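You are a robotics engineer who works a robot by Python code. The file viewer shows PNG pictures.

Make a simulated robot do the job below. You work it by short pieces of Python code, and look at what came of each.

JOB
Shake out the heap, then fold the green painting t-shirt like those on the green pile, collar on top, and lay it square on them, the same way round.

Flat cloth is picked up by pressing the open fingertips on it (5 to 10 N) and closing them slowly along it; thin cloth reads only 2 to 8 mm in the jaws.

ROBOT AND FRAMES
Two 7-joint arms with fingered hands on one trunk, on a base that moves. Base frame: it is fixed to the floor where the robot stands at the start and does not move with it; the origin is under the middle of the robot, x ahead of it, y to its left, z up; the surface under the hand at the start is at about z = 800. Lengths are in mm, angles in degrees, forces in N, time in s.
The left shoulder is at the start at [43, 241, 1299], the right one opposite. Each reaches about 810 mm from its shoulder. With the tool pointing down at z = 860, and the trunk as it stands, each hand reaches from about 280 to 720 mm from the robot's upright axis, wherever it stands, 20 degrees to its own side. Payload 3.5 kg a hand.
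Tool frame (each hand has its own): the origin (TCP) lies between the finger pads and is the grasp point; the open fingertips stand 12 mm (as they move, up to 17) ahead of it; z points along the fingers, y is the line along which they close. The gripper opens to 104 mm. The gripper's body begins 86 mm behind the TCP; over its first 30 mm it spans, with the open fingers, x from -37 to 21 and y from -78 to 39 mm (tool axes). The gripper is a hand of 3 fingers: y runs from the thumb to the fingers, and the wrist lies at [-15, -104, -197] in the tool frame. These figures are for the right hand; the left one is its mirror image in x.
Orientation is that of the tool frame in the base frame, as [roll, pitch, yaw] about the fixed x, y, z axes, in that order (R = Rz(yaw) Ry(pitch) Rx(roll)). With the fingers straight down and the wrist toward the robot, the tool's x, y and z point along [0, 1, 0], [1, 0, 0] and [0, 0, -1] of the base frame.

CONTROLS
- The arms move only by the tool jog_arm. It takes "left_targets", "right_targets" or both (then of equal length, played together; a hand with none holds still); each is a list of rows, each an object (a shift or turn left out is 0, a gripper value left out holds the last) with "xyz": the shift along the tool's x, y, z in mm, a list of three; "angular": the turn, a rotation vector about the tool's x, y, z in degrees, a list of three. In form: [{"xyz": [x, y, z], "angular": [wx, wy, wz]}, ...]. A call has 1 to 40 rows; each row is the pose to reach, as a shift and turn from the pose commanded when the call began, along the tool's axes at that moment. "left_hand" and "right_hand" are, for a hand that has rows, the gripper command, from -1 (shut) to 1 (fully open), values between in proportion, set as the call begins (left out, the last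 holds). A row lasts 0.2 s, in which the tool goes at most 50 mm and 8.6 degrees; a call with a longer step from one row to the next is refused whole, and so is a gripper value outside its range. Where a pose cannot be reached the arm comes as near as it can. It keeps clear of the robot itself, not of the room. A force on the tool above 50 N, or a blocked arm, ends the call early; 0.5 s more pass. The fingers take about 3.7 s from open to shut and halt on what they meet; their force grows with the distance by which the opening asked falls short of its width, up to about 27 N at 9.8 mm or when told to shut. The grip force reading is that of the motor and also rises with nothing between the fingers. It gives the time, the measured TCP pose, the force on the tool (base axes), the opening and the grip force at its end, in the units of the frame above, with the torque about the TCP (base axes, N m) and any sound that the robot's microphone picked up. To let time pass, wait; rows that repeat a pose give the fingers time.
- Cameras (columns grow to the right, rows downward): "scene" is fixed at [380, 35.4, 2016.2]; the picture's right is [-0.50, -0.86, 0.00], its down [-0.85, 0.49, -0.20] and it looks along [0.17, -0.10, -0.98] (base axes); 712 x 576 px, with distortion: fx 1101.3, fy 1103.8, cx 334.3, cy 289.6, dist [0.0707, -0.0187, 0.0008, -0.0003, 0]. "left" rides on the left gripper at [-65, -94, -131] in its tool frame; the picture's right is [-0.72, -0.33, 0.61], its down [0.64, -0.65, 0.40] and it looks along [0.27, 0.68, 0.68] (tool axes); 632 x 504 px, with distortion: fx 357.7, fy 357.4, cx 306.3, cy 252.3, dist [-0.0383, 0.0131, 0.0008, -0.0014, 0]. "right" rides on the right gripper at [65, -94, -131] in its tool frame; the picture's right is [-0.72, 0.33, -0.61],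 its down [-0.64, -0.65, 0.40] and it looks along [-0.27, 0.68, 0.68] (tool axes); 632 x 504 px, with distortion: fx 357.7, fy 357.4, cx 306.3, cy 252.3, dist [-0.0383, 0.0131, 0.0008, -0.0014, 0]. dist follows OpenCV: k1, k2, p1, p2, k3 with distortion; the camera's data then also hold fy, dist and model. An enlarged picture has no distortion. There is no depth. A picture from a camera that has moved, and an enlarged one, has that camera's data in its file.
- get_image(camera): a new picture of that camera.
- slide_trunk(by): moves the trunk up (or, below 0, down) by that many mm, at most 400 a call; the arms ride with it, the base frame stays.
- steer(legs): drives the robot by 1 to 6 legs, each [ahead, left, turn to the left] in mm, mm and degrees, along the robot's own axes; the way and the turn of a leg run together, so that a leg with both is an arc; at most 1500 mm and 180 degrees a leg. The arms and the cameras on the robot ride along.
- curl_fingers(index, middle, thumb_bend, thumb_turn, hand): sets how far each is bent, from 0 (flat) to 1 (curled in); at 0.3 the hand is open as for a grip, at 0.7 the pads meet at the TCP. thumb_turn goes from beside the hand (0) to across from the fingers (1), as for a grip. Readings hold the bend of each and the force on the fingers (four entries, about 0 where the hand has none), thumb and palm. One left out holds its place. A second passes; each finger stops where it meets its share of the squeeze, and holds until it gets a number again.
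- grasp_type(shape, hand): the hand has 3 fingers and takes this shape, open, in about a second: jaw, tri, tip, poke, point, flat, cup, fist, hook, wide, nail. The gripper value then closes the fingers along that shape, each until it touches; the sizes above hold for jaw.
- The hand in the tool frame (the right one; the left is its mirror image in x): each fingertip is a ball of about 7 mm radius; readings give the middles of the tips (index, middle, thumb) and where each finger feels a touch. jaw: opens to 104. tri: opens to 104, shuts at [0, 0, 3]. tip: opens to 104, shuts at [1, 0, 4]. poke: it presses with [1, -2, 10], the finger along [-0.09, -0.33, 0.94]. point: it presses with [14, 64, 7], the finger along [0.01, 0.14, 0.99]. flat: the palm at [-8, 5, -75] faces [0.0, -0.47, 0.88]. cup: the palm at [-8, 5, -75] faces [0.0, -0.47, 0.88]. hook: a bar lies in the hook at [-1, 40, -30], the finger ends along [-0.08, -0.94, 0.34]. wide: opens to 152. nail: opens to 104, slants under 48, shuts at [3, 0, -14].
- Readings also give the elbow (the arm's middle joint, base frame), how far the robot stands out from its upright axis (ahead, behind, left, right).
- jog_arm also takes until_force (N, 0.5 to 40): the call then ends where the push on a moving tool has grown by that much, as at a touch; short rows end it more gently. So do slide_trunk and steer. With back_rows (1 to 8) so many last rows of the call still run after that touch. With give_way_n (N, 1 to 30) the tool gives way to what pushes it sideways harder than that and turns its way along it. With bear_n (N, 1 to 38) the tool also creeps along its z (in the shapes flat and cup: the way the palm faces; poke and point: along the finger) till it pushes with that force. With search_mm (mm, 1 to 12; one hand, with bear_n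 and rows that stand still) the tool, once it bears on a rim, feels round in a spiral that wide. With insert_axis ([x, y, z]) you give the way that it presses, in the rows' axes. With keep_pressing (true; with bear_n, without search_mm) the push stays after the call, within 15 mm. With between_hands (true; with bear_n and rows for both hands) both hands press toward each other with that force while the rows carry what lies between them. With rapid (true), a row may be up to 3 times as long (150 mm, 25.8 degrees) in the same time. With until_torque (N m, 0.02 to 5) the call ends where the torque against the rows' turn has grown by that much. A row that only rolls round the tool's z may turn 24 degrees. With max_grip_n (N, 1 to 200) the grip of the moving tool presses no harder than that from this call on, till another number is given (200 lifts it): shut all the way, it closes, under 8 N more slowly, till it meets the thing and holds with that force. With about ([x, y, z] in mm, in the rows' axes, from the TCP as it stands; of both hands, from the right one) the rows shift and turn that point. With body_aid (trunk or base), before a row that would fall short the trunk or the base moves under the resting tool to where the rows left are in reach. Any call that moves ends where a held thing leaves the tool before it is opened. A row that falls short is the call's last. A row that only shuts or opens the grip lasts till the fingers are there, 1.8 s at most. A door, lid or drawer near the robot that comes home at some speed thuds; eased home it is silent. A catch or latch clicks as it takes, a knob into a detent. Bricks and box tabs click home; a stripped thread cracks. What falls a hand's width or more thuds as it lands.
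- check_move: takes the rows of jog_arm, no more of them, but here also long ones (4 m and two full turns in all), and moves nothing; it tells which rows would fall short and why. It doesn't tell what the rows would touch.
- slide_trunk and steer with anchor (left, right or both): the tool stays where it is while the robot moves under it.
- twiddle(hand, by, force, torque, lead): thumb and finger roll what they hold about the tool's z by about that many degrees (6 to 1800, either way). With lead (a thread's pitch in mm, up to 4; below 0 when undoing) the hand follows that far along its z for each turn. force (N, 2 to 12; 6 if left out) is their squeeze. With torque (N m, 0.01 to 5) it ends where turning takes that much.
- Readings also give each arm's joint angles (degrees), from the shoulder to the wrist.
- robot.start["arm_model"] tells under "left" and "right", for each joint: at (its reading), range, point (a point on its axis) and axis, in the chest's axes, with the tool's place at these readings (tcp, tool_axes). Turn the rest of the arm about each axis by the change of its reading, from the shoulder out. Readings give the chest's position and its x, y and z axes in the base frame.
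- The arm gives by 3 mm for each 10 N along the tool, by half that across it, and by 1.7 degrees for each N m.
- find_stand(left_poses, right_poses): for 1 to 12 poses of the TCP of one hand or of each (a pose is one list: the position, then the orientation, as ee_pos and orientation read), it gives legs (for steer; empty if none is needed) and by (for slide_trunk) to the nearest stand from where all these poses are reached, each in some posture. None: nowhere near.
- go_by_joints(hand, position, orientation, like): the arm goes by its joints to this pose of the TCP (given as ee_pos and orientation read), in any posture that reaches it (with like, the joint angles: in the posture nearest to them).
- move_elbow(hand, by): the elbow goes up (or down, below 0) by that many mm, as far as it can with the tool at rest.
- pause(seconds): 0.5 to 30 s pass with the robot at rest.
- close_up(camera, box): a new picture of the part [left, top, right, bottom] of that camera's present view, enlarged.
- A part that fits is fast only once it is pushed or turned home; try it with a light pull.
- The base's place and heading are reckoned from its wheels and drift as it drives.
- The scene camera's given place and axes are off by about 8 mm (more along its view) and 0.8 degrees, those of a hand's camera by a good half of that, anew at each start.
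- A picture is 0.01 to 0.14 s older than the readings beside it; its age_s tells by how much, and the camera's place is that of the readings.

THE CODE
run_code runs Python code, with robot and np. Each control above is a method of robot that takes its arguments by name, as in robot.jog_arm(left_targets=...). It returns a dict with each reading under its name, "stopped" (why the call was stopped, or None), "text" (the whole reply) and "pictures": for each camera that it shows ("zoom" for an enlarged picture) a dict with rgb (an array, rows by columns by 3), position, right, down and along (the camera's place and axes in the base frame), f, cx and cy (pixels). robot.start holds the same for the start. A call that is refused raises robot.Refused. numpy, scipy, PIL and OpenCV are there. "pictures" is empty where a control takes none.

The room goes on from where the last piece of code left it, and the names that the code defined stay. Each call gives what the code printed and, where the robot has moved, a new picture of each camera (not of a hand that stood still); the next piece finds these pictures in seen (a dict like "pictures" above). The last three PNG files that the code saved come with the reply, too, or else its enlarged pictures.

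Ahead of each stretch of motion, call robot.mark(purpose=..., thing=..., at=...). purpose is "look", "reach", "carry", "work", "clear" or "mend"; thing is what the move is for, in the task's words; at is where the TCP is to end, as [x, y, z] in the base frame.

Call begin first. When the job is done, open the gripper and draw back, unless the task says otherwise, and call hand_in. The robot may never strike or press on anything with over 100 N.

Request:
begin()

```text
The code runs in /workdir/runs/start0.
time_s: 0.0
left_ee_pos: [465.3, 197.0, 1121.7]
left_orientation: [-180.0, -0.1, 89.9]
left_ft_force: [0.0, 0.0, 0.0]
left_torque: [0.0, 0.0, 0.0]
left_opening: 103.6
left_finger_force: 0.1
left_shape: jaw
left_bend: [0.3, 0.3, 0.3, 0.97]
left_finger forces: [0.0, 0.0, 0.1, 0.0, 0.0, 0.0]
left_fingertips: [[-6.5, 58.1, 2.9], [11.2, 58.8, 4.3], [0.1, -58.4, 1.7]]
left_joint angles: [65.8, 46.6, -52.5, 125.0, 48.1, -98.1, 60.6]
left_elbow: [249.0, 444.0, 1210.0]
right_ee_pos: [481.1, -180.7, 1086.9]
right_orientation: [180.0, 0.0, 89.8]
right_ft_force: [0.0, 0.0, 0.0]
right_torque: [0.0, 0.0, 0.0]
right_opening: 103.6
right_finger_force: 0.0
right_shape: jaw
right_bend: [0.3, 0.3, 0.3, 0.97]
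right_finger forces: [0.0, 0.0, 0.0, 0.1, 0.1, 0.0]
right_fingertips: [[5.9, 58.6, 3.3], [-10.9, 59.2, 4.2], [0.0, -59.0, 2.3]]
right_joint angles: [58.0, 40.4, -49.7, 120.9, 39.2, -97.7, 57.1]
right_elbow: [252.0, -419.0, 1172.0]
trunk travel left (down, up): [-394.0, 360.0]
robot x, y, heading: [-1.0, 1.0, 0.2]
stands out: [560.0, 240.0, 520.0, 490.0]
chest position: [23.2, -0.0, 1300.2]
chest axes: [[0.9979, 0.0, -0.0645], [0.0, 1.0, 0.0], [0.0645, 0.0, 0.9979]]
at 0 s; pictures: scene, right, left
```

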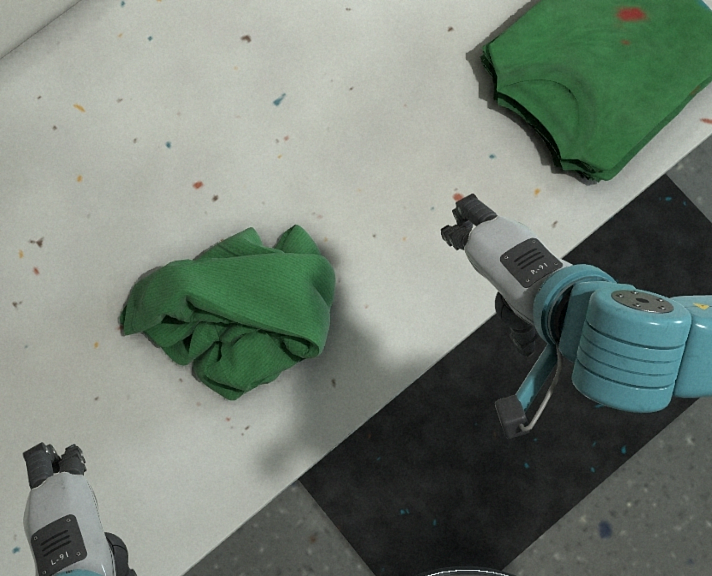

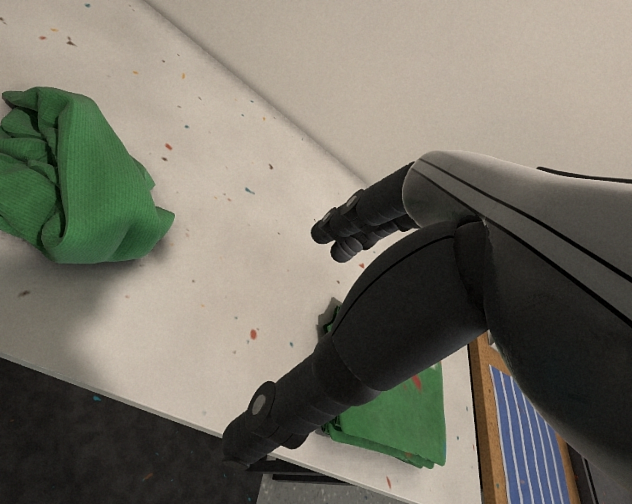

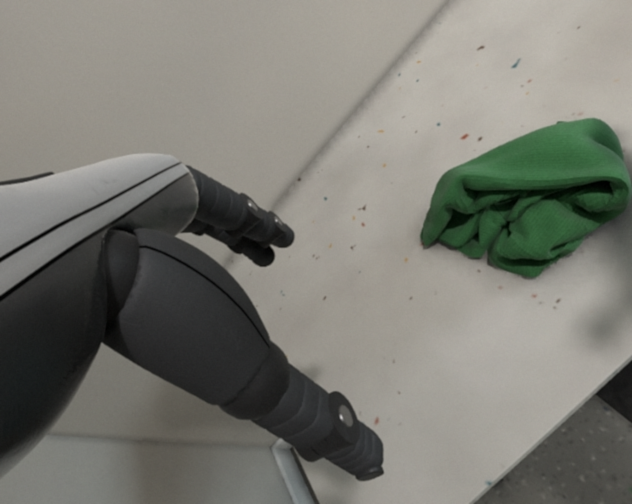

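```python
import cv2, json
from PIL import Image
from scipy.spatial.transform import Rotation as Rot
S=robot.start
print(S.keys())
for k,v in S['pictures'].items():
    print(k,{a:(b if a!='rgb' else b.shape) for a,b in v.items()})
print(S['arm_model'])
z=robot.close_up(camera='scene',box=[100,200,360,420])
z2=robot.close_up(camera='scene',box=[452,0,712,220])
print(z2['pictures'].keys(), {a:(b if a!='rgb' else b.shape) for a,b in z2['pictures']['zoom'].items()})
```

```text
dict_keys(['stopped', 'text', 'time_s', 'left_ee_pos', 'left_orientation', 'left_ft_force', 'left_torque', 'left_opening', 'left_finger_force', 'left_shape', 'left_bend', 'left_finger forces', 'left_fingertips', 'left_joint angles', 'left_elbow', 'right_ee_pos', 'right_orientation', 'right_ft_force', 'right_torque', 'right_opening', 'right_finger_force', 'right_shape', 'right_bend', 'right_finger forces', 'right_fingertips', 'right_joint angles', 'right_elbow', 'trunk travel left (down, up)', 'robot x, y, heading', 'stands out', 'chest position', 'chest axes', 'pictures', 'arm_model'])
scene {'position': array([ 380. ,   35.4, 2016.2]), 'right': array([-0.502 , -0.8649,  0.    ]), 'down': array([-0.8481,  0.4923, -0.1958]), 'along': array([ 0.1693, -0.0983, -0.9807]), 'f': 1101.3, 'cx': 334.3, 'cy': 289.6, 'fy': 1103.8, 'dist': array([ 0.0707, -0.0187,  0.0008, -0.0003,  0.    ]), 'model': 'radial', 'age_s': 0.115, 'rgb': (576, 712, 3)}
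right {'position': array([ 387.5, -114.8, 1218.9]), 'right': array([ 0.3237, -0.721 ,  0.6127]), 'down': array([-0.6543, -0.6383, -0.4055]), 'along': array([ 0.6834, -0.2696, -0.6784]), 'f': 357.7, 'cx': 306.3, 'cy': 252.3, 'fy': 357.4, 'dist': array([-0.0383,  0.0131,  0.0008, -0.0014,  0.    ]), 'model': 'radial', 'age_s': 0.121, 'rgb': (504, 632, 3)}
left {'position': array([ 371.3,  132.1, 1253.5]), 'right': array([-0.3263, -0.7174, -0.6155]), 'down': array([-0.652 ,  0.6422, -0.403 ]), 'along': array([ 0.6844,  0.2698, -0.6773]), 'f': 357.7, 'cx': 306.3, 'cy': 252.3, 'fy': 357.4, 'dist': array([-0.0383,  0.0131,  0.0008, -0.0014,  0.    ]), 'model': 'radial', 'age_s': 0.105, 'rgb': (504, 632, 3)}
{'left': {'at': [65.82, 46.61, -52.53, 124.96, 48.1, -98.09, 60.55], 'range': [[-66.0, 170.0], [-23.0, 147.0], [-147.0, 147.0], [2.0, 144.0], [-164.0, 164.0], [-115.0, 115.0], [-172.0, 172.0]], 'point': [[20.0, 173.5, 0.0], [20.0, 240.5, 0.0], [76.7, 306.3, -25.5], [231.3, 444.0, -75.7], [283.4, 375.2, -39.5], [335.7, 211.8, 40.5], [371.6, 211.9, -1.2]], 'axis': [[0.0, -1.0, 0.0], [0.4096, 0.0, 0.9123], [-0.6267, -0.7267, 0.2814], [0.0782, -0.4179, -0.9051], [-0.2763, 0.8633, -0.4224], [-0.6608, -0.4898, -0.5687], [-0.652, -0.0007, 0.7582]], 'slides': [False, False, False, False, False, False, False], 'tcp': [452.7, 196.9, -149.6], 'tool_axes': [[0.0012, 1.0, 0.0019], [0.9979, -0.0013, 0.0645], [0.0645, 0.0018, -0.9979]]}, 'right': {'at': [57.98, 40.44, -49.71, 120.86, 39.2, -97.67, 57.14], 'range': [[-66.0, 170.0], [-23.0, 147.0], [-147.0, 147.0], [2.0, 144.0], [-164.0, 164.0], [-115.0, 115.0], [-172.0, 172.0]], 'point': [[20.0, -173.5, 0.0], [20.0, -240.5, 0.0], [78.4, -299.2, -36.5], [236.5, -419.5, -113.5], [292.5, -352.9, -78.9], [353.7, -195.5, 6.7], [389.6, -195.6, -34.9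]], 'axis': [[0.0, -1.0, 0.0], [-0.5302, 0.0, -0.8479], [0.6453, -0.6487, -0.4035], [0.0487, -0.4921, 0.8691], [0.3234, 0.8311, 0.4525], [0.635, -0.5451, 0.5474], [0.6521, -0.0016, -0.7581]], 'slides': [False, False, False, False, False, False, False], 'tcp': [470.7, -180.7, -183.3], 'tool_axes': [[0.0034, 1.0, 0.0008], [0.9979, -0.0034, 0.0646], [0.0646, 0.0006, -0.9979]]}}
dict_keys(['zoom']) {'position': array([ 380. ,   35.4, 2016.2]), 'right': array([-0.502 , -0.8649,  0.    ]), 'down': array([-0.8481,  0.4923, -0.1958]), 'along': array([ 0.1693, -0.0983, -0.9807]), 'f': 2908.7, 'cx': -287.8, 'cy': 759.4, 'age_s': 0.115, 'rgb': (577, 712, 3)}
at 0 s; pictures: 002_zoom.png, 003_zoom.png
```

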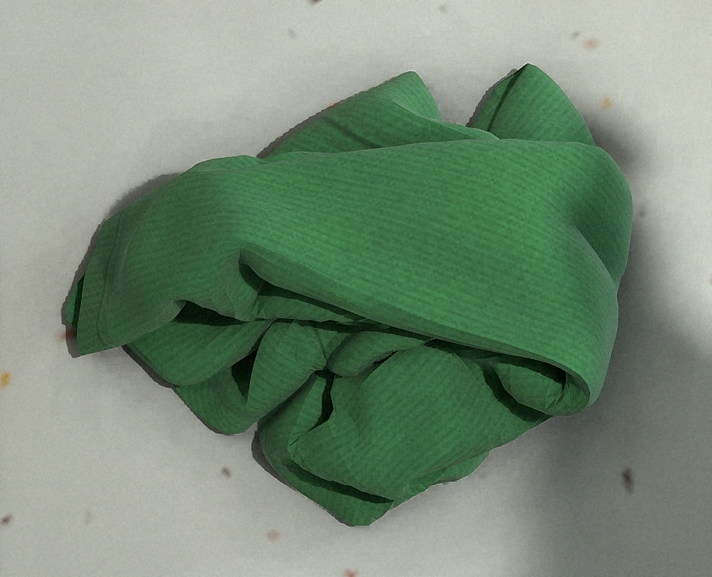

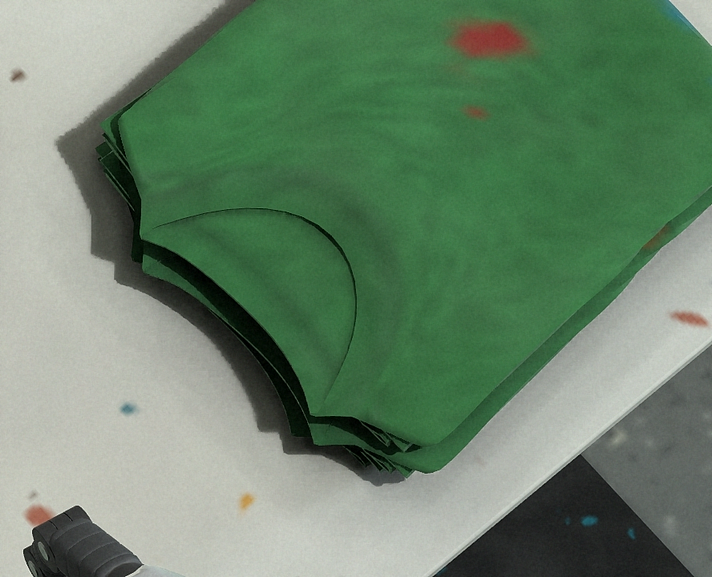

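```python
def KD(p):
    K=np.array([[p['f'],0,p['cx']],[0,p.get('fy',p['f']),p['cy']],[0,0,1.]])
    D=np.array(p.get('dist',np.zeros(5)),float)
    return K,D
def RM(p):
    R=np.array([p['right'],p['down'],p['along']],float)
    u,s,vt=np.linalg.svd(R); return u@vt
def proj(p,X):
    X=np.asarray(X,float); sh=X.shape[:-1]
    c=(X.reshape(-1,3)-p['position'])@RM(p).T
    K,D=KD(p)
    zz=c[:,2].copy(); bad=zz<=1; zz[bad]=1
    x=c[:,0]/zz;y=c[:,1]/zz;r2=x*x+y*y
    k=1+D[0]*r2+D[1]*r2*r2
    xd=x*k+2*D[2]*x*y+D[3]*(r2+2*x*x); yd=y*k+D[2]*(r2+2*y*y)+2*D[3]*x*y
    uv=np.stack([K[0,0]*xd+K[0,2],K[1,1]*yd+K[1,2]],1)
    uv[bad|(r2>2.0)]=-1e4
    return uv.reshape(sh+(2,))
def ray(p,uv):
    K,D=KD(p)
    n=cv2.undistortPoints(np.array(uv,float).reshape(-1,1,2),K,D).reshape(-1,2)
    d=np.c_[n,np.ones(len(n))]@RM(p)
    return d/np.linalg.norm(d,axis=1)[:,None]
def bp(p,uv,z=800):
    d=ray(p,uv); t=(z-p['position'][2])/d[:,2]
    o=p['position']+d*t[:,None]
    return o[0] if np.ndim(uv)==1 else o
def tri(*pairs):
    A=np.zeros((3,3));b=np.zeros(3);L=[]
    for p,uv in pairs:
        d=ray(p,uv)[0];M=np.eye(3)-np.outer(d,d);A+=M;b+=M@p['position'];L.append((M,p['position']))
    X=np.linalg.solve(A,b)
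    return X.round(1),[round(float(np.linalg.norm(M@(X-o))),1) for M,o in L]
def ortho(p,xr=(250,1050),yr=(-800,600),z=800,s=1.0,grid=100,gain=1.0):
    xs=np.arange(xr[1],xr[0],-1/s);ys=np.arange(yr[1],yr[0],-1/s)
    Y,X=np.meshgrid(ys,xs)
    uv=proj(p,np.stack([X,Y,np.full_like(X,z)],-1)).astype(np.float32)
    im=cv2.remap(np.ascontiguousarray(p['rgb']),uv[...,0],uv[...,1],cv2.INTER_CUBIC)
    im=np.clip(im*float(gain),0,255).astype(np.uint8)
    if grid:
        ov=im.copy()
        for x in range(int(np.ceil(xr[0]/grid)*grid),xr[1]+1,grid):
            r=int((xr[1]-x)*s);cv2.line(ov,(0,r),(im.shape[1],r),(255,255,0),1);cv2.putText(im,str(x),(2,r-2),0,0.45,(255,0,0),1);cv2.putText(ov,str(x),(2,r-2),0,0.45,(255,0,0),1)
        for y in range(int(np.ceil(yr[0]/grid)*grid),yr[1]+1,grid):
            c=int((yr[1]-y)*s);cv2.line(ov,(c,0),(c,im.shape[0]),(255,255,0),1);cv2.putText(im,str(y),(c+2,12),0,0.45,(255,0,0),1);cv2.putText(ov,str(y),(c+2,12),0,0.45,(255,0,0),1)
        im=cv2.addWeighted(im,0.7,ov,0.3,0)
    return im
def save(im,n): Image.fromarray(im).save(n)
P0=S['pictures']
save(ortho(P0['scene'],(150,1150),(-900,600),s=0.8),'o_scene.png')
save(ortho(P0['right'],(150,1150),(-1000,500),s=0.8),'o_right.png')
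save(ortho(P0['left'],(150,1150),(-400,1100),s=0.8),'o_left.png')
```

```text
at 0 s; pictures: o_scene.png, o_right.png, o_left.png
```

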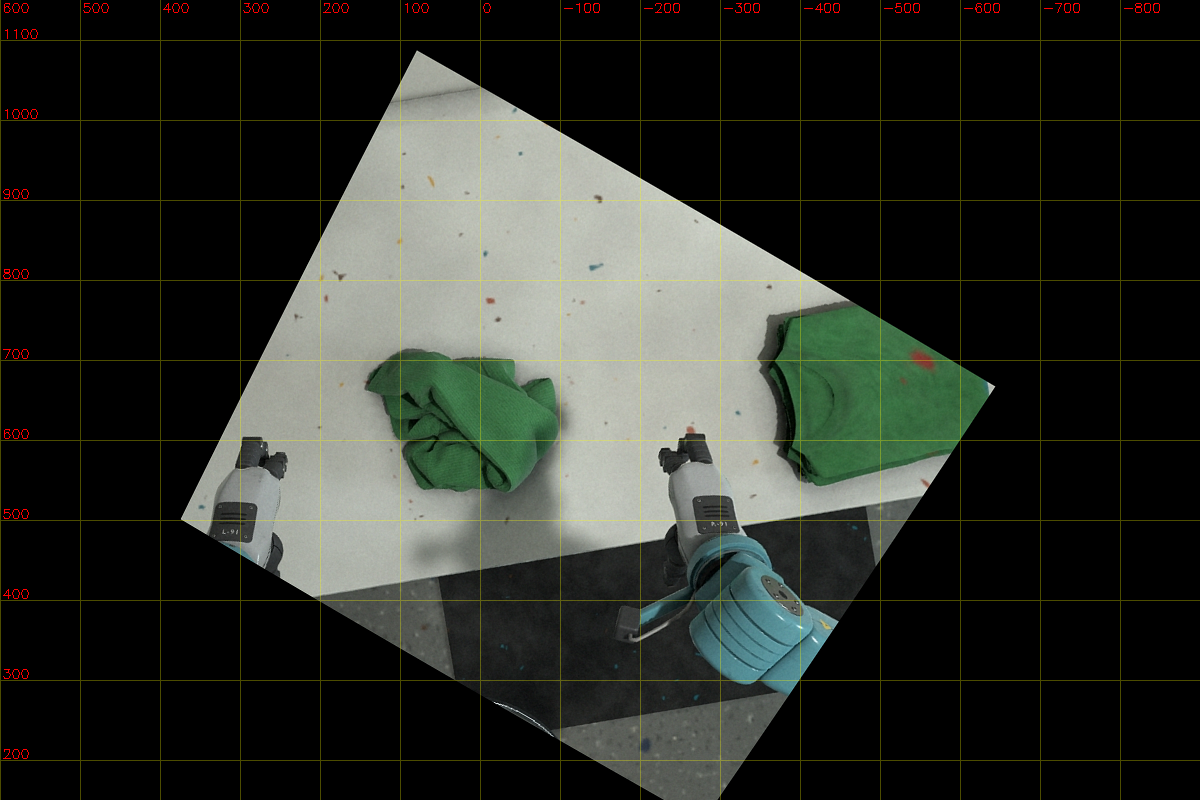

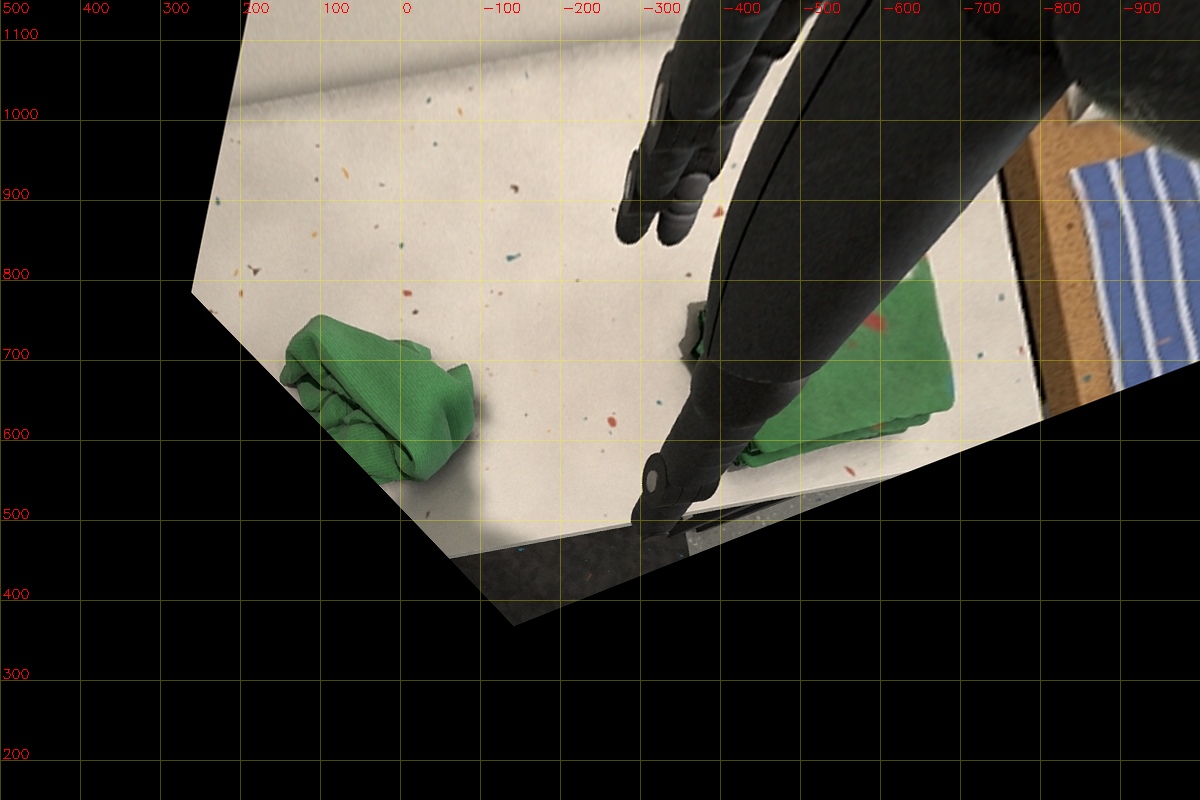

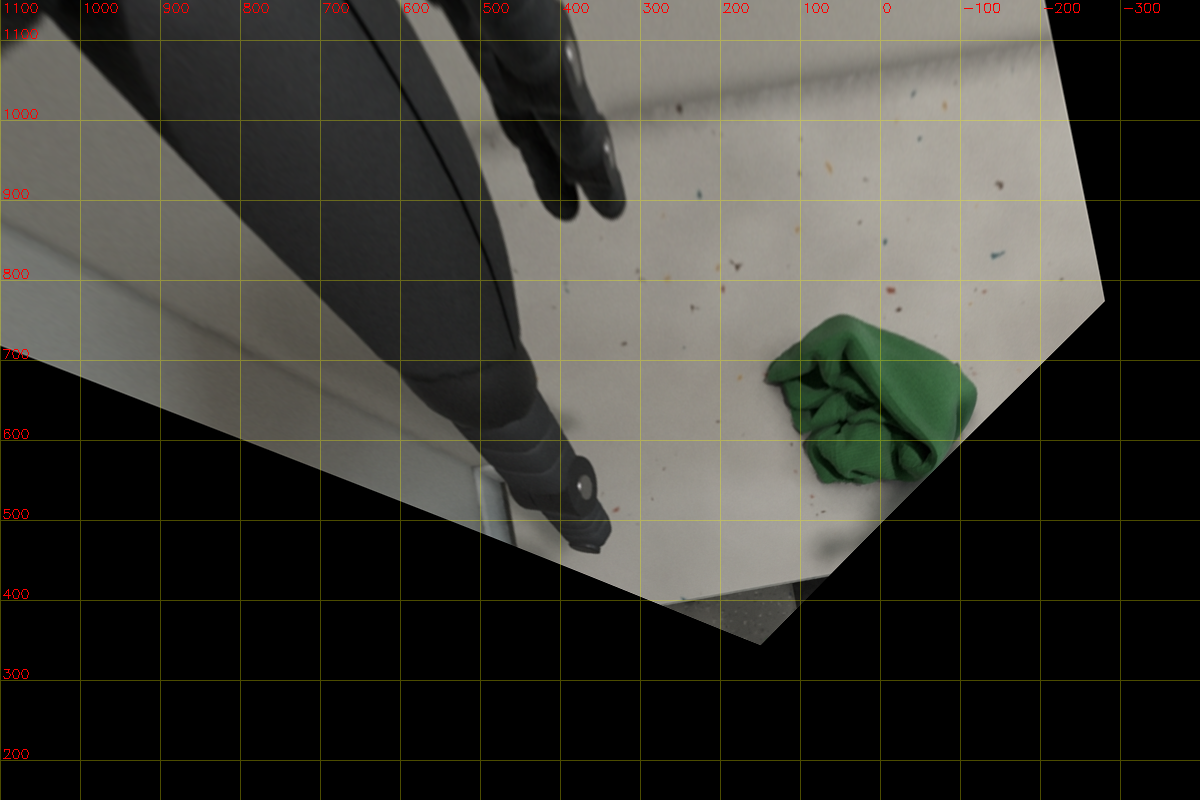

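```python
a=robot.close_up(camera='right',box=[300,330,480,480])
b=robot.close_up(camera='right',box=[0,70,240,270])
c=robot.close_up(camera='left',box=[410,100,632,290])
ZR_pile=a['pictures']['zoom'];ZR_heap=b['pictures']['zoom'];ZL_heap=c['pictures']['zoom']
```

```text
at 0 s; pictures: 004_zoom.png, 005_zoom.png, 006_zoom.png
```

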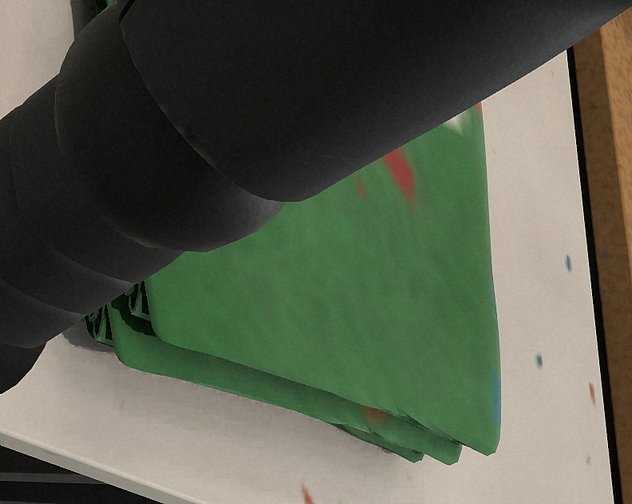

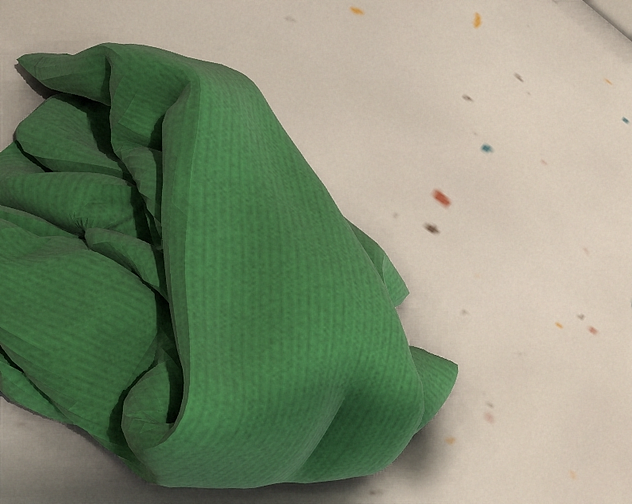

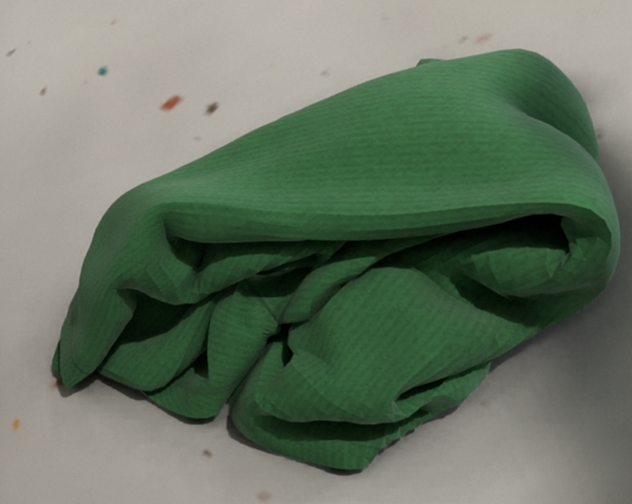

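```python
def refine(p,X,r=6):
    uv=proj(p,np.array(X,float)); u,v=int(round(uv[0])),int(round(uv[1]))
    im=p['rgb'].astype(float)
    if u<r+3 or v<r+3 or u>=im.shape[1]-r-3 or v>=im.shape[0]-r-3: return None
    for it in range(2):
        w=im[v-r:v+r+1,u-r:u+r+1]; bg=np.median(w.reshape(-1,3),0)
        d=cv2.GaussianBlur(np.linalg.norm(w-bg,axis=2),(0,0),0.8)
        m=np.clip(d-0.5*d.max(),0,None)
        yy,xx=np.mgrid[-r:r+1,-r:r+1]
        c=np.array([u+(m*xx).sum()/m.sum(),v+(m*yy).sum()/m.sum()])
        u,v=int(round(c[0])),int(round(c[1]))
    return c
# (scene-map xy, right-map xy, left-map xy)
sp=[((775,-12),(784,-8),(788,-13)),((751,-22),(760,-18),(764,-22)),((817,-144),(829,-141),(832,-147)),((902,-147),(915,-143),(919,-149)),
((833,-6),(844,-1),(848,-6)),((924,62),(934,69),(940,65)),((805,176),(812,183),(818,179)),((777,192),(783,199),(789,196)),((958,-50),(970,-44),(977,-49)),
((613,-263),(623,-265),None),((634,-322),(647,-323),None),((791,-361),(807,-360),None),((547,-556),(562,-562),None),((512,348),None,(513,330)),((848,101),(857,108),(862,104)),((916,97),(925,104),(933,100))]
obs=[]
for s_ in sp:
    o={}
    for nm,xy in zip(['scene','right','left'],s_):
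        if xy is None: continue
        c=refine(P0[nm],[xy[0],xy[1],800],5)
        if c is not None:o[nm]=c
    obs.append(o)
    if 'right' in o and 'left' in o:
        print('RL',tri((P0['right'],o['right']),(P0['left'],o['left'])),'all',tri(*[(P0[k],v) for k,v in o.items()]))
    else: print(list(o),tri(*[(P0[k],v) for k,v in o.items()]))
```

```text
RL (array([778.6, -10.2, 807.7]), [1.3, 1.3]) all (array([771.9, -10.6, 813.7]), [2.1, 1.3, 3.2])
RL (array([755.5, -20.1, 807.3]), [1.3, 1.3]) all (array([748.8, -20.3, 813.6]), [2.2, 1.4, 3.3])
RL (array([ 820.1, -137. ,  809.1]), [1.1, 1.1]) all (array([ 812.7, -136.2,  815.1]), [2.9, 0.6, 3.5])
RL (array([ 906.4, -143.5,  808.7]), [1.5, 1.5]) all (array([ 898.2, -143.1,  814.4]), [3.7, 0.9, 4.0])
RL (array([837.5,  -2.9, 807.7]), [1.7, 1.7]) all (array([829.9,  -3.7, 813.9]), [2.4, 1.4, 3.7])
RL (array([927.8,  65.7, 807.4]), [2.3, 2.3]) all (array([919.1,  63.5, 813.6]), [2.8, 2.0, 4.2])
RL (array([807.9, 178. , 806.2]), [2.2, 2.2]) all (array([801. , 174.8, 812.3]), [1.8, 2.0, 3.7])
RL (array([781.2, 195.8, 805.7]), [2.1, 2.1]) all (array([774.8, 192.5, 811.6]), [1.7, 2.0, 3.5])
RL (array([962.1, -44.7, 808.7]), [2.1, 2.1]) all (array([953.1, -45.7, 814.6]), [3.6, 1.6, 4.3])
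['scene', 'right'] (array([ 601.5, -254.3,  837.6]), [3.2, 3.2])
['scene', 'right'] (array([ 629.5, -311.6,  827.6]), [2.2, 2.2])
['scene', 'right'] (array([ 785.7, -351.4,  820.5]), [3.0, 3.0])
['right'] (array([ 503.9, -413.2,  939.4]), [0.0])
['scene', 'left'] (array([526.5, 358.1, 746.6]), [5.6, 5.6])
RL (array([852.2, 104.4, 807.4]), [2.2, 2.2]) all (array([844.8, 102.1, 813.3]), [2.2, 1.9, 3.8])
RL (array([920.7, 101.8, 807.2]), [2.4, 2.4]) all (array([912.1,  99.1, 813.5]), [2.7, 2.1, 4.3])
at 0 s; pictures: none, as the robot has not moved
```

```python
import time
def zoom(cam,box,name=None,gamma=0.7):
    p=robot.close_up(camera=cam,box=[int(b) for b in box])['pictures']['zoom']
    if name:
        im=p['rgb'].astype(float)/255
        g=im[...,1]; 
        save((np.clip(im*1.35,0,1)**gamma*255).astype(np.uint8),name)
    return p
Za=zoom('scene',[112,250,232,370],'a.png')
Zb=zoom('scene',[215,275,345,385],'b.png')
Zc=zoom('left',[412,155,532,275],'c.png')
```

```text
at 0 s; pictures: a.png, b.png, c.png
```

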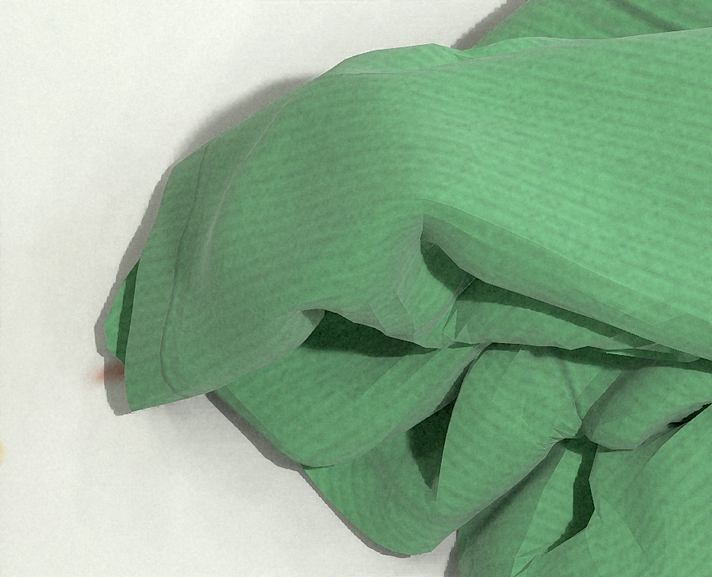

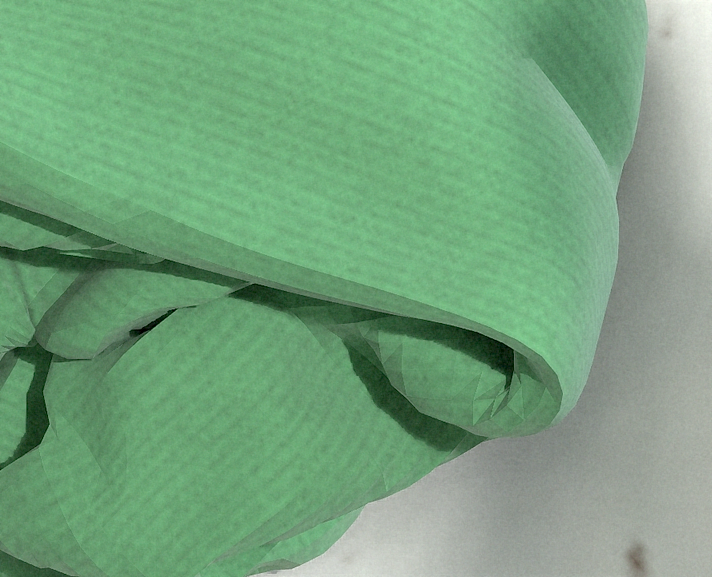

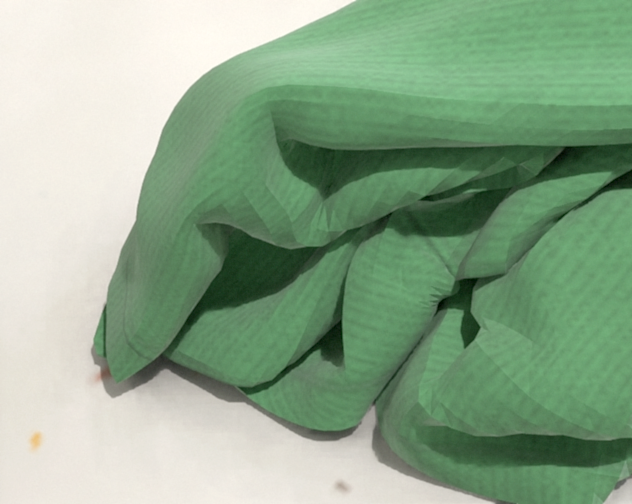

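```python
print('tip',tri((Za,(130,410)),(Zc,(118,382))), tri((Za,(130,410)),(Zc,(118,382)),(ZR_heap,(18,60))))
print('notch',tri((Za,(320,310)),(Zc,(205,223))))
print('top',tri((Za,(425,205)),(Zc,(270,92))))
for q in [(130,410),(168,165),(140,260),(105,350),(210,390)]: print(q,bp(Za,q,808).round(0),bp(Za,q,830).round(0))
e=bp(P0['scene'],[(190,569),(300,478),(490,320),(600,229),(700,145)],803); print(e.round(0))
pf=np.polyfit(e[:,1],e[:,0],1);print(pf,np.degrees(np.arctan(-pf[0])))
AM=S['arm_model']
def fk(h,q,full=False):
    m=AM[h];R=np.eye(3);t=np.zeros(3);pts=[];axs=[]
    for i in range(7):
        a=np.array(m['axis'][i]);p=np.array(m['point'][i])
        pts.append(R@p+t);axs.append(R@a)
        Ri=Rot.from_rotvec(a/np.linalg.norm(a)*np.radians(q[i]-m['at'][i])).as_matrix()
        t=R@(p-Ri@p)+t;R=R@Ri
    P=R@np.array(m['tcp'])+t;T=R@np.array(m['tool_axes']).T
    return (P,T,np.array(pts),np.array(axs)) if full else (P,T)
def ik(h,P,T,q0=None,it=80,marg=3):
    m=AM[h];q=np.array(m['at'] if q0 is None else q0,float);rg=np.array(m['range']);lo=rg[:,0]+marg;hi=rg[:,1]-marg
    for k in range(it):
        p,t,pts,axs=fk(h,q,True)
        e=np.r_[P-p,200*Rot.from_matrix(T@t.T).as_rotvec()]
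        if np.linalg.norm(e)<0.5:break
        J=np.r_[np.cross(axs,p-pts).T,200*axs.T]
        w=np.ones(7)
        for _ in range(3):
            Jw=J*w; dq=np.degrees(w*(Jw.T@np.linalg.solve(Jw@Jw.T+400*np.eye(6),e)))
            blk=((q<=lo+1e-6)&(dq<0))|((q>=hi-1e-6)&(dq>0))
            if not blk.any():break
            w[blk]=0
        s=min(1,12/max(np.abs(dq).max(),1e-9));q=np.clip(q+s*dq,lo,hi)
    return q,np.linalg.norm(e)
def tool(yaw=0,tilt=0,side=0):
    # yaw: heading of tool y (thumb->fingers); tilt>0: fingertips point forward along that heading; side>0: fingertips point to the left of it
    R0=np.array([[0,1,0],[1,0,0],[0,0,-1.]]).T
    return Rot.from_euler('z',yaw,degrees=True).as_matrix()@Rot.from_euler('x',side,degrees=True).as_matrix()@Rot.from_euler('y',-tilt,degrees=True).as_matrix()@R0
C=np.array(S['chest position']);CA=np.array(S['chest axes']).T
for dz in (0,-120):
  for yaw in (0,45,90):
    for y in (-300,-150,0,150,300):
        ok=[]
        for x in range(250,951,50):
            q,e_=ik('right',CA.T@(np.array([x,y,812])-C-[0,0,dz]),CA.T@tool(yaw))
            if e_<2: ok.append(x)
        print(dz,yaw,y,(min(ok),max(ok)) if ok else None)
```

```text
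tip (array([655.8, 139.5, 828.4]), [0.8, 0.8]) (array([659.9, 139.2, 819.3]), [2.1, 2.2, 1.7])
notch (array([642.2,  89.9, 883.3]), [2.0, 2.0])
top (array([645.1,  57.6, 907.2]), [0.8, 0.8])
(130, 410) [660. 140. 808.] [655. 139. 830.]
(168, 165) [707. 106. 808.] [701. 105. 830.]
(140, 260) [690. 122. 808.] [685. 120. 830.]
(105, 350) [676. 139. 808.] [670. 137. 830.]
(210, 390) [655. 122. 808.] [650. 121. 830.]
[[ 405.  198.  803.]
 [ 428.   50.  803.]
 [ 472. -219.  803.]
 [ 499. -381.  803.]
 [ 525. -533.  803.]]
[-1.63875299e-01  4.37030500e+02] 9.306641038990257
0 0 -300 (250, 650)
0 0 -150 (250, 650)
0 0 0 (250, 600)
0 0 150 (250, 400)
0 0 300 None
0 45 -300 (250, 550)
0 45 -150 (250, 600)
0 45 0 (250, 550)
0 45 150 (250, 500)
0 45 300 None
0 90 -300 (250, 500)
0 90 -150 (250, 500)
0 90 0 (250, 500)
0 90 150 (250, 400)
0 90 300 None
-120 0 -300 (350, 700)
-120 0 -150 (350, 700)
-120 0 0 (250, 650)
-120 0 150 (250, 500)
-120 0 300 None
-120 45 -300 (250, 600)
-120 45 -150 (300, 650)
-120 45 0 (250, 600)
-120 45 150 (250, 550)
-120 45 300 None
-120 90 -300 (250, 550)
-120 90 -150 (250, 550)
-120 90 0 (250, 550)
-120 90 150 (250, 500)
-120 90 300 None
at 0 s; pictures: none, as the robot has not moved
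```

```python
def rpy(R): return Rot.from_matrix(R).as_euler('xyz',degrees=True).round(2).tolist()
def Rof(o): return Rot.from_euler('xyz',o,degrees=True).as_matrix()
for yaw,tilt,side in [(0,0,0),(45,0,0),(90,0,0),(90,0,-25),(0,15,0)]:
  for x in (650,750,850):
    r=robot.find_stand(right_poses=[[x,-200,812]+rpy(tool(yaw,tilt,side))])
    print(yaw,tilt,side,x,{k:v for k,v in r.items() if k in('legs','by')})
print(r['text'])
```

```text
0 0 0 650 {'legs': [], 'by': -200.0}
0 0 0 750 {'legs': [[150.0, 0.0, 0.0]], 'by': -100.0}
0 0 0 850 {'legs': [[150.0, 0.0, 0.0]], 'by': -300.0}
45 0 0 650 {'legs': [], 'by': -300.0}
45 0 0 750 {'legs': [[150.0, 0.0, 0.0]], 'by': -200.0}
45 0 0 850 {'legs': [[300.0, 0.0, 0.0]], 'by': -100.0}
90 0 0 650 {'legs': [[75.0, 0.0, 0.0]], 'by': -300.0}
90 0 0 750 {'legs': [[225.0, 0.0, 0.0]], 'by': -200.0}
90 0 0 850 {'legs': [[375.0, -75.0, 0.0]], 'by': -100.0}
90 0 -25 650 {'legs': [], 'by': -300.0}
90 0 -25 750 {'legs': [[75.0, 0.0, 0.0]], 'by': -300.0}
90 0 -25 850 {'legs': [[225.0, -75.0, 0.0]], 'by': -200.0}
0 15 0 650 {'legs': [], 'by': -200.0}
0 15 0 750 {'legs': [], 'by': -300.0}
0 15 0 850 {'legs': [[150.0, 0.0, 0.0]], 'by': -200.0}
legs: [[150.0, 0.0, 0.0]]
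by: -200.0
at 0 s; pictures: scene
```

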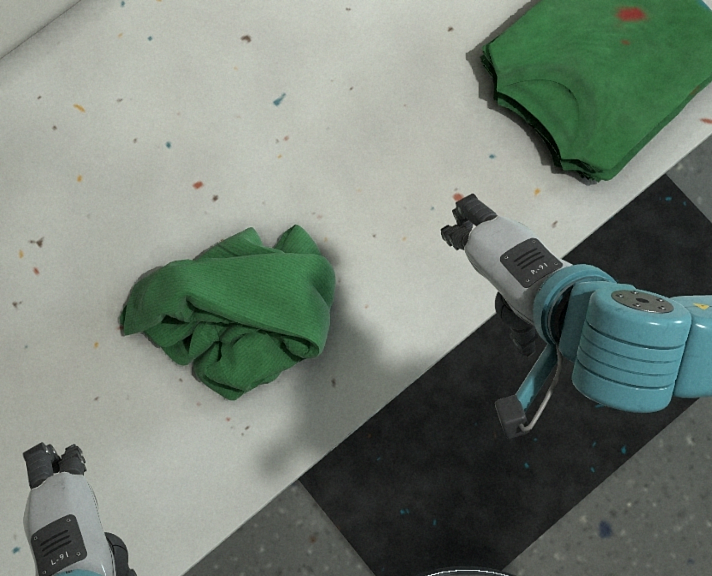

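```python
ST=dict(S)
HIST=[]
def upd(r):
    for k,v in r.items():
        if k not in('pictures','text'): ST[k]=v
    return r
def pose(h): return np.array(ST[h+'_ee_pos'],float),Rof(ST[h+'_orientation'])
def show(r=None):
    for h in('left','right'):
        print(h,ST[h+'_ee_pos'],ST[h+'_orientation'],'F',ST[h+'_ft_force'],'open',ST[h+'_opening'],'grip',ST[h+'_finger_force'],'q',ST[h+'_joint angles'],'elb',ST[h+'_elbow'])
    print('t',ST['time_s'],'stopped',ST['stopped'],'base',ST['robot x, y, heading'],'chest',ST['chest position'],ST['trunk travel left (down, up)'])
robot.mark(purpose='reach',thing='hem corner of the green t-shirt in the heap',at=[668,126,812])
r=upd(robot.steer(legs=[[151,-62,9.1]]))
print(r['text'])
```

```text
time_s: 1.7
left_ee_pos: [582.7, 222.2, 1121.4]
left_orientation: [180.0, -0.1, 99.4]
left_ft_force: [0.1, -0.2, 0.1]
left_torque: [0.04, 0.04, 0.01]
left_opening: 103.6
left_finger_force: 0.1
left_shape: jaw
left_bend: [0.3, 0.3, 0.3, 0.97]
left_finger forces: [0.0, 0.0, 0.0, 0.1, 0.0, 0.0]
left_fingertips: [[-6.5, 58.1, 2.9], [11.2, 58.8, 4.3], [0.1, -58.4, 1.7]]
left_joint angles: [65.8, 46.6, -52.5, 125.0, 48.1, -98.1, 60.6]
left_elbow: [328.0, 431.0, 1210.0]
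right_ee_pos: [660.6, -147.6, 1086.4]
right_orientation: [-180.0, -0.1, 99.3]
right_ft_force: [0.2, -0.7, 0.0]
right_torque: [0.08, 0.02, 0.04]
right_opening: 103.6
right_finger_force: 0.1
right_shape: jaw
right_bend: [0.3, 0.3, 0.3, 0.97]
right_finger forces: [0.1, 0.1, 0.1, 0.1, 0.0, 0.1]
right_fingertips: [[5.9, 58.6, 3.3], [-10.9, 59.2, 4.2], [0.0, -59.0, 2.3]]
right_joint angles: [58.0, 40.4, -49.7, 120.9, 39.2, -97.7, 57.1]
right_elbow: [473.0, -421.0, 1172.0]
trunk travel left (down, up): [-394.0, 360.0]
robot x, y, heading: [150.9, -47.6, 9.4]
stands out: [560.0, 240.0, 520.0, 490.0]
chest position: [179.3, -45.0, 1300.2]
chest axes: [[0.9842, 0.1647, -0.0652], [-0.165, 0.9863, 0.0004], [0.0644, 0.0104, 0.9979]]
at 2 s; pictures: scene, right, left
```

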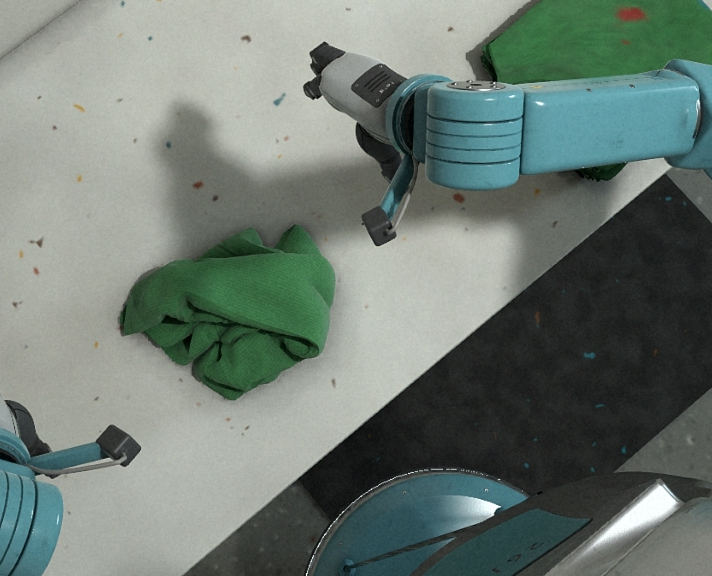

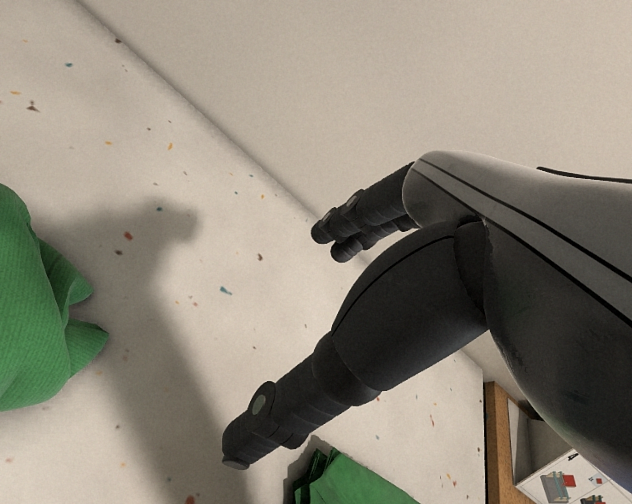

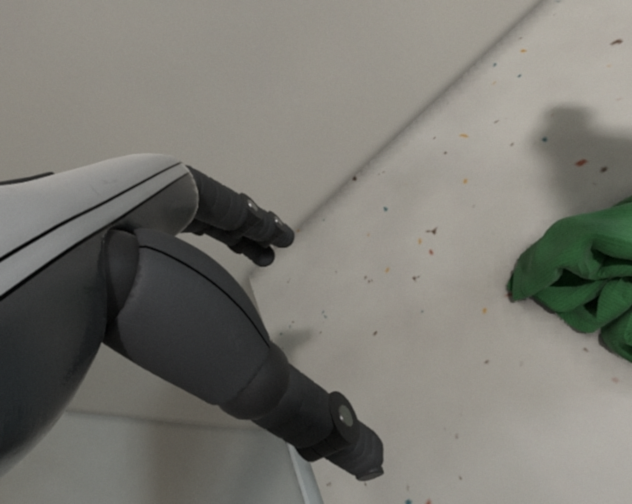

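```python
from scipy.spatial.transform import Slerp
from scipy.interpolate import CubicSpline, PchipInterpolator
PICS=[('start',P0),('drive1',dict(seen))]
def rows_from(h,poses,base=None):
    P,R=pose(h) if base is None else base
    return [{'xyz':(R.T@(np.array(p)-P)).round(2).tolist(),'angular':np.degrees(Rot.from_matrix(R.T@r).as_rotvec()).round(3).tolist()} for p,r in poses]
def curve(h,wps,base=None):
    P,R=pose(h) if base is None else base
    Ps=[P];Rs=[R]
    for p,r in wps:
        Ps.append(np.array(p,float));Rs.append(Rs[-1] if r is None else r)
    Ps=np.array(Ps);RR=Rot.from_matrix(np.array(Rs))
    d=[max(np.linalg.norm(Ps[i+1]-Ps[i]),5.8*np.degrees((RR[i].inv()*RR[i+1]).magnitude()),1e-3) for i in range(len(wps))]
    return Ps,RR,np.array(d)
def plan(left=None,right=None,step=40,n=None,ease=True,bases={}):
    cs={h:curve(h,w,bases.get(h)) for h,w in(('left',left),('right',right)) if w}
    same=len({len(c[2]) for c in cs.values()})==1
    if same:
        d=np.max([c[2] for c in cs.values()],0); ts={h:np.r_[0,np.cumsum(d)]/d.sum() for h in cs};L=d.sum()
    else:
        ts={h:np.r_[0,np.cumsum(c[2])]/c[2].sum() for h,c in cs.items()};L=max(c[2].sum() for c in cs.values())
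    N=n or max(1,int(np.ceil(L/step))+(1 if ease and L>step else 0))
    while True:
        w=np.ones(N)
        if ease and N>=3: w[0]=0.55;w[-1]=0.45
        s=np.clip(np.cumsum(w)/w.sum(),0,1)
        out={};ok=True
        for h,(Ps,RR,d_) in cs.items():
            t=ts[h];t[-1]=1
            pp=PchipInterpolator(t,Ps)(s) if len(t)>2 else Ps[0]+s[:,None]*(Ps[1]-Ps[0])
            rr=Slerp(t,RR)(s)
            out[h]=list(zip(pp,rr.as_matrix()))
            ap=np.r_[[Ps[0]],pp];ar=Rot.concatenate([RR[0],rr])
            if np.linalg.norm(np.diff(ap,axis=0),axis=1).max()>49 or np.degrees((ar[:-1].inv()*ar[1:]).magnitude()).max()>8.4: ok=False
        if ok:return out
        N+=1
def check(pl,bases={}):
    r=robot.check_move(**{h+'_targets':rows_from(h,p,bases.get(h)) for h,p in pl.items()})
    print(r['text']);return r
def run(pl,bases={},quiet=False,**kw):
    r=upd(robot.jog_arm(**{h+'_targets':rows_from(h,p,bases.get(h)) for h,p in pl.items()},**kw))
    if not quiet:
        for h,p in pl.items():
            P,R=pose(h)
            print(h,'at',P,'err',(P-p[-1][0]).round(1),'rot err',round(float(np.degrees(Rot.from_matrix(R.T@p[-1][1]).magnitude())),1),'F',ST[h+'_ft_force'],'open',ST[h+'_opening'],'grip',ST[h+'_finger_force'],'q',ST[h+'_joint angles'])
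        print('t',ST['time_s'],'stopped',r['stopped'],[ (k,r[k]) for k in r if 'sound' in k or 'heard' in k])
    return r
def gv(mm): return float(np.clip(mm/52-1,-1,1))
Rg=tool(-30)
pl=plan(left=[([662,132,900],Rg)])
check(pl)
check(plan(left=[([662,132,900],Rg),([666,128,805],Rg)]))
```

```text
every row is in reach
left fingertips at the last pose, as now bent (base frame): [[708.0, 98.0, 897.0], [718.0, 112.0, 896.0], [610.0, 162.0, 898.0]]
every row is in reach
left fingertips at the last pose, as now bent (base frame): [[712.0, 94.0, 802.0], [722.0, 108.0, 801.0], [614.0, 158.0, 803.0]]
at 2 s; pictures: scene
```

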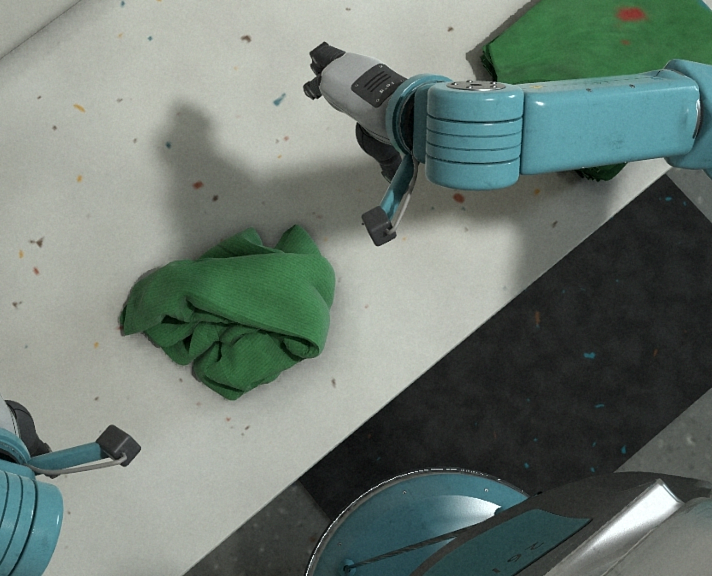

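```python
r=run(plan(left=[([662,134,895],Rg)]),left_hand=gv(56))
print(ST['left_fingertips'])
```

```text
left at [661.9 133.6 894.7] err [-0.1 -0.4 -0.3] rot err 0.3 F [-0.5, 0.6, 0.1] open 55.3 grip 0.1 q [53.8, 29.9, -69.2, 84.2, 48.7, -49.2, 13.0]
t 3.7 stopped None []
[[-6.4, 34.4, 4.5], [10.4, 35.1, 4.3], [0.0, -36.0, 2.9]]
at 4 s; pictures: scene, left
```

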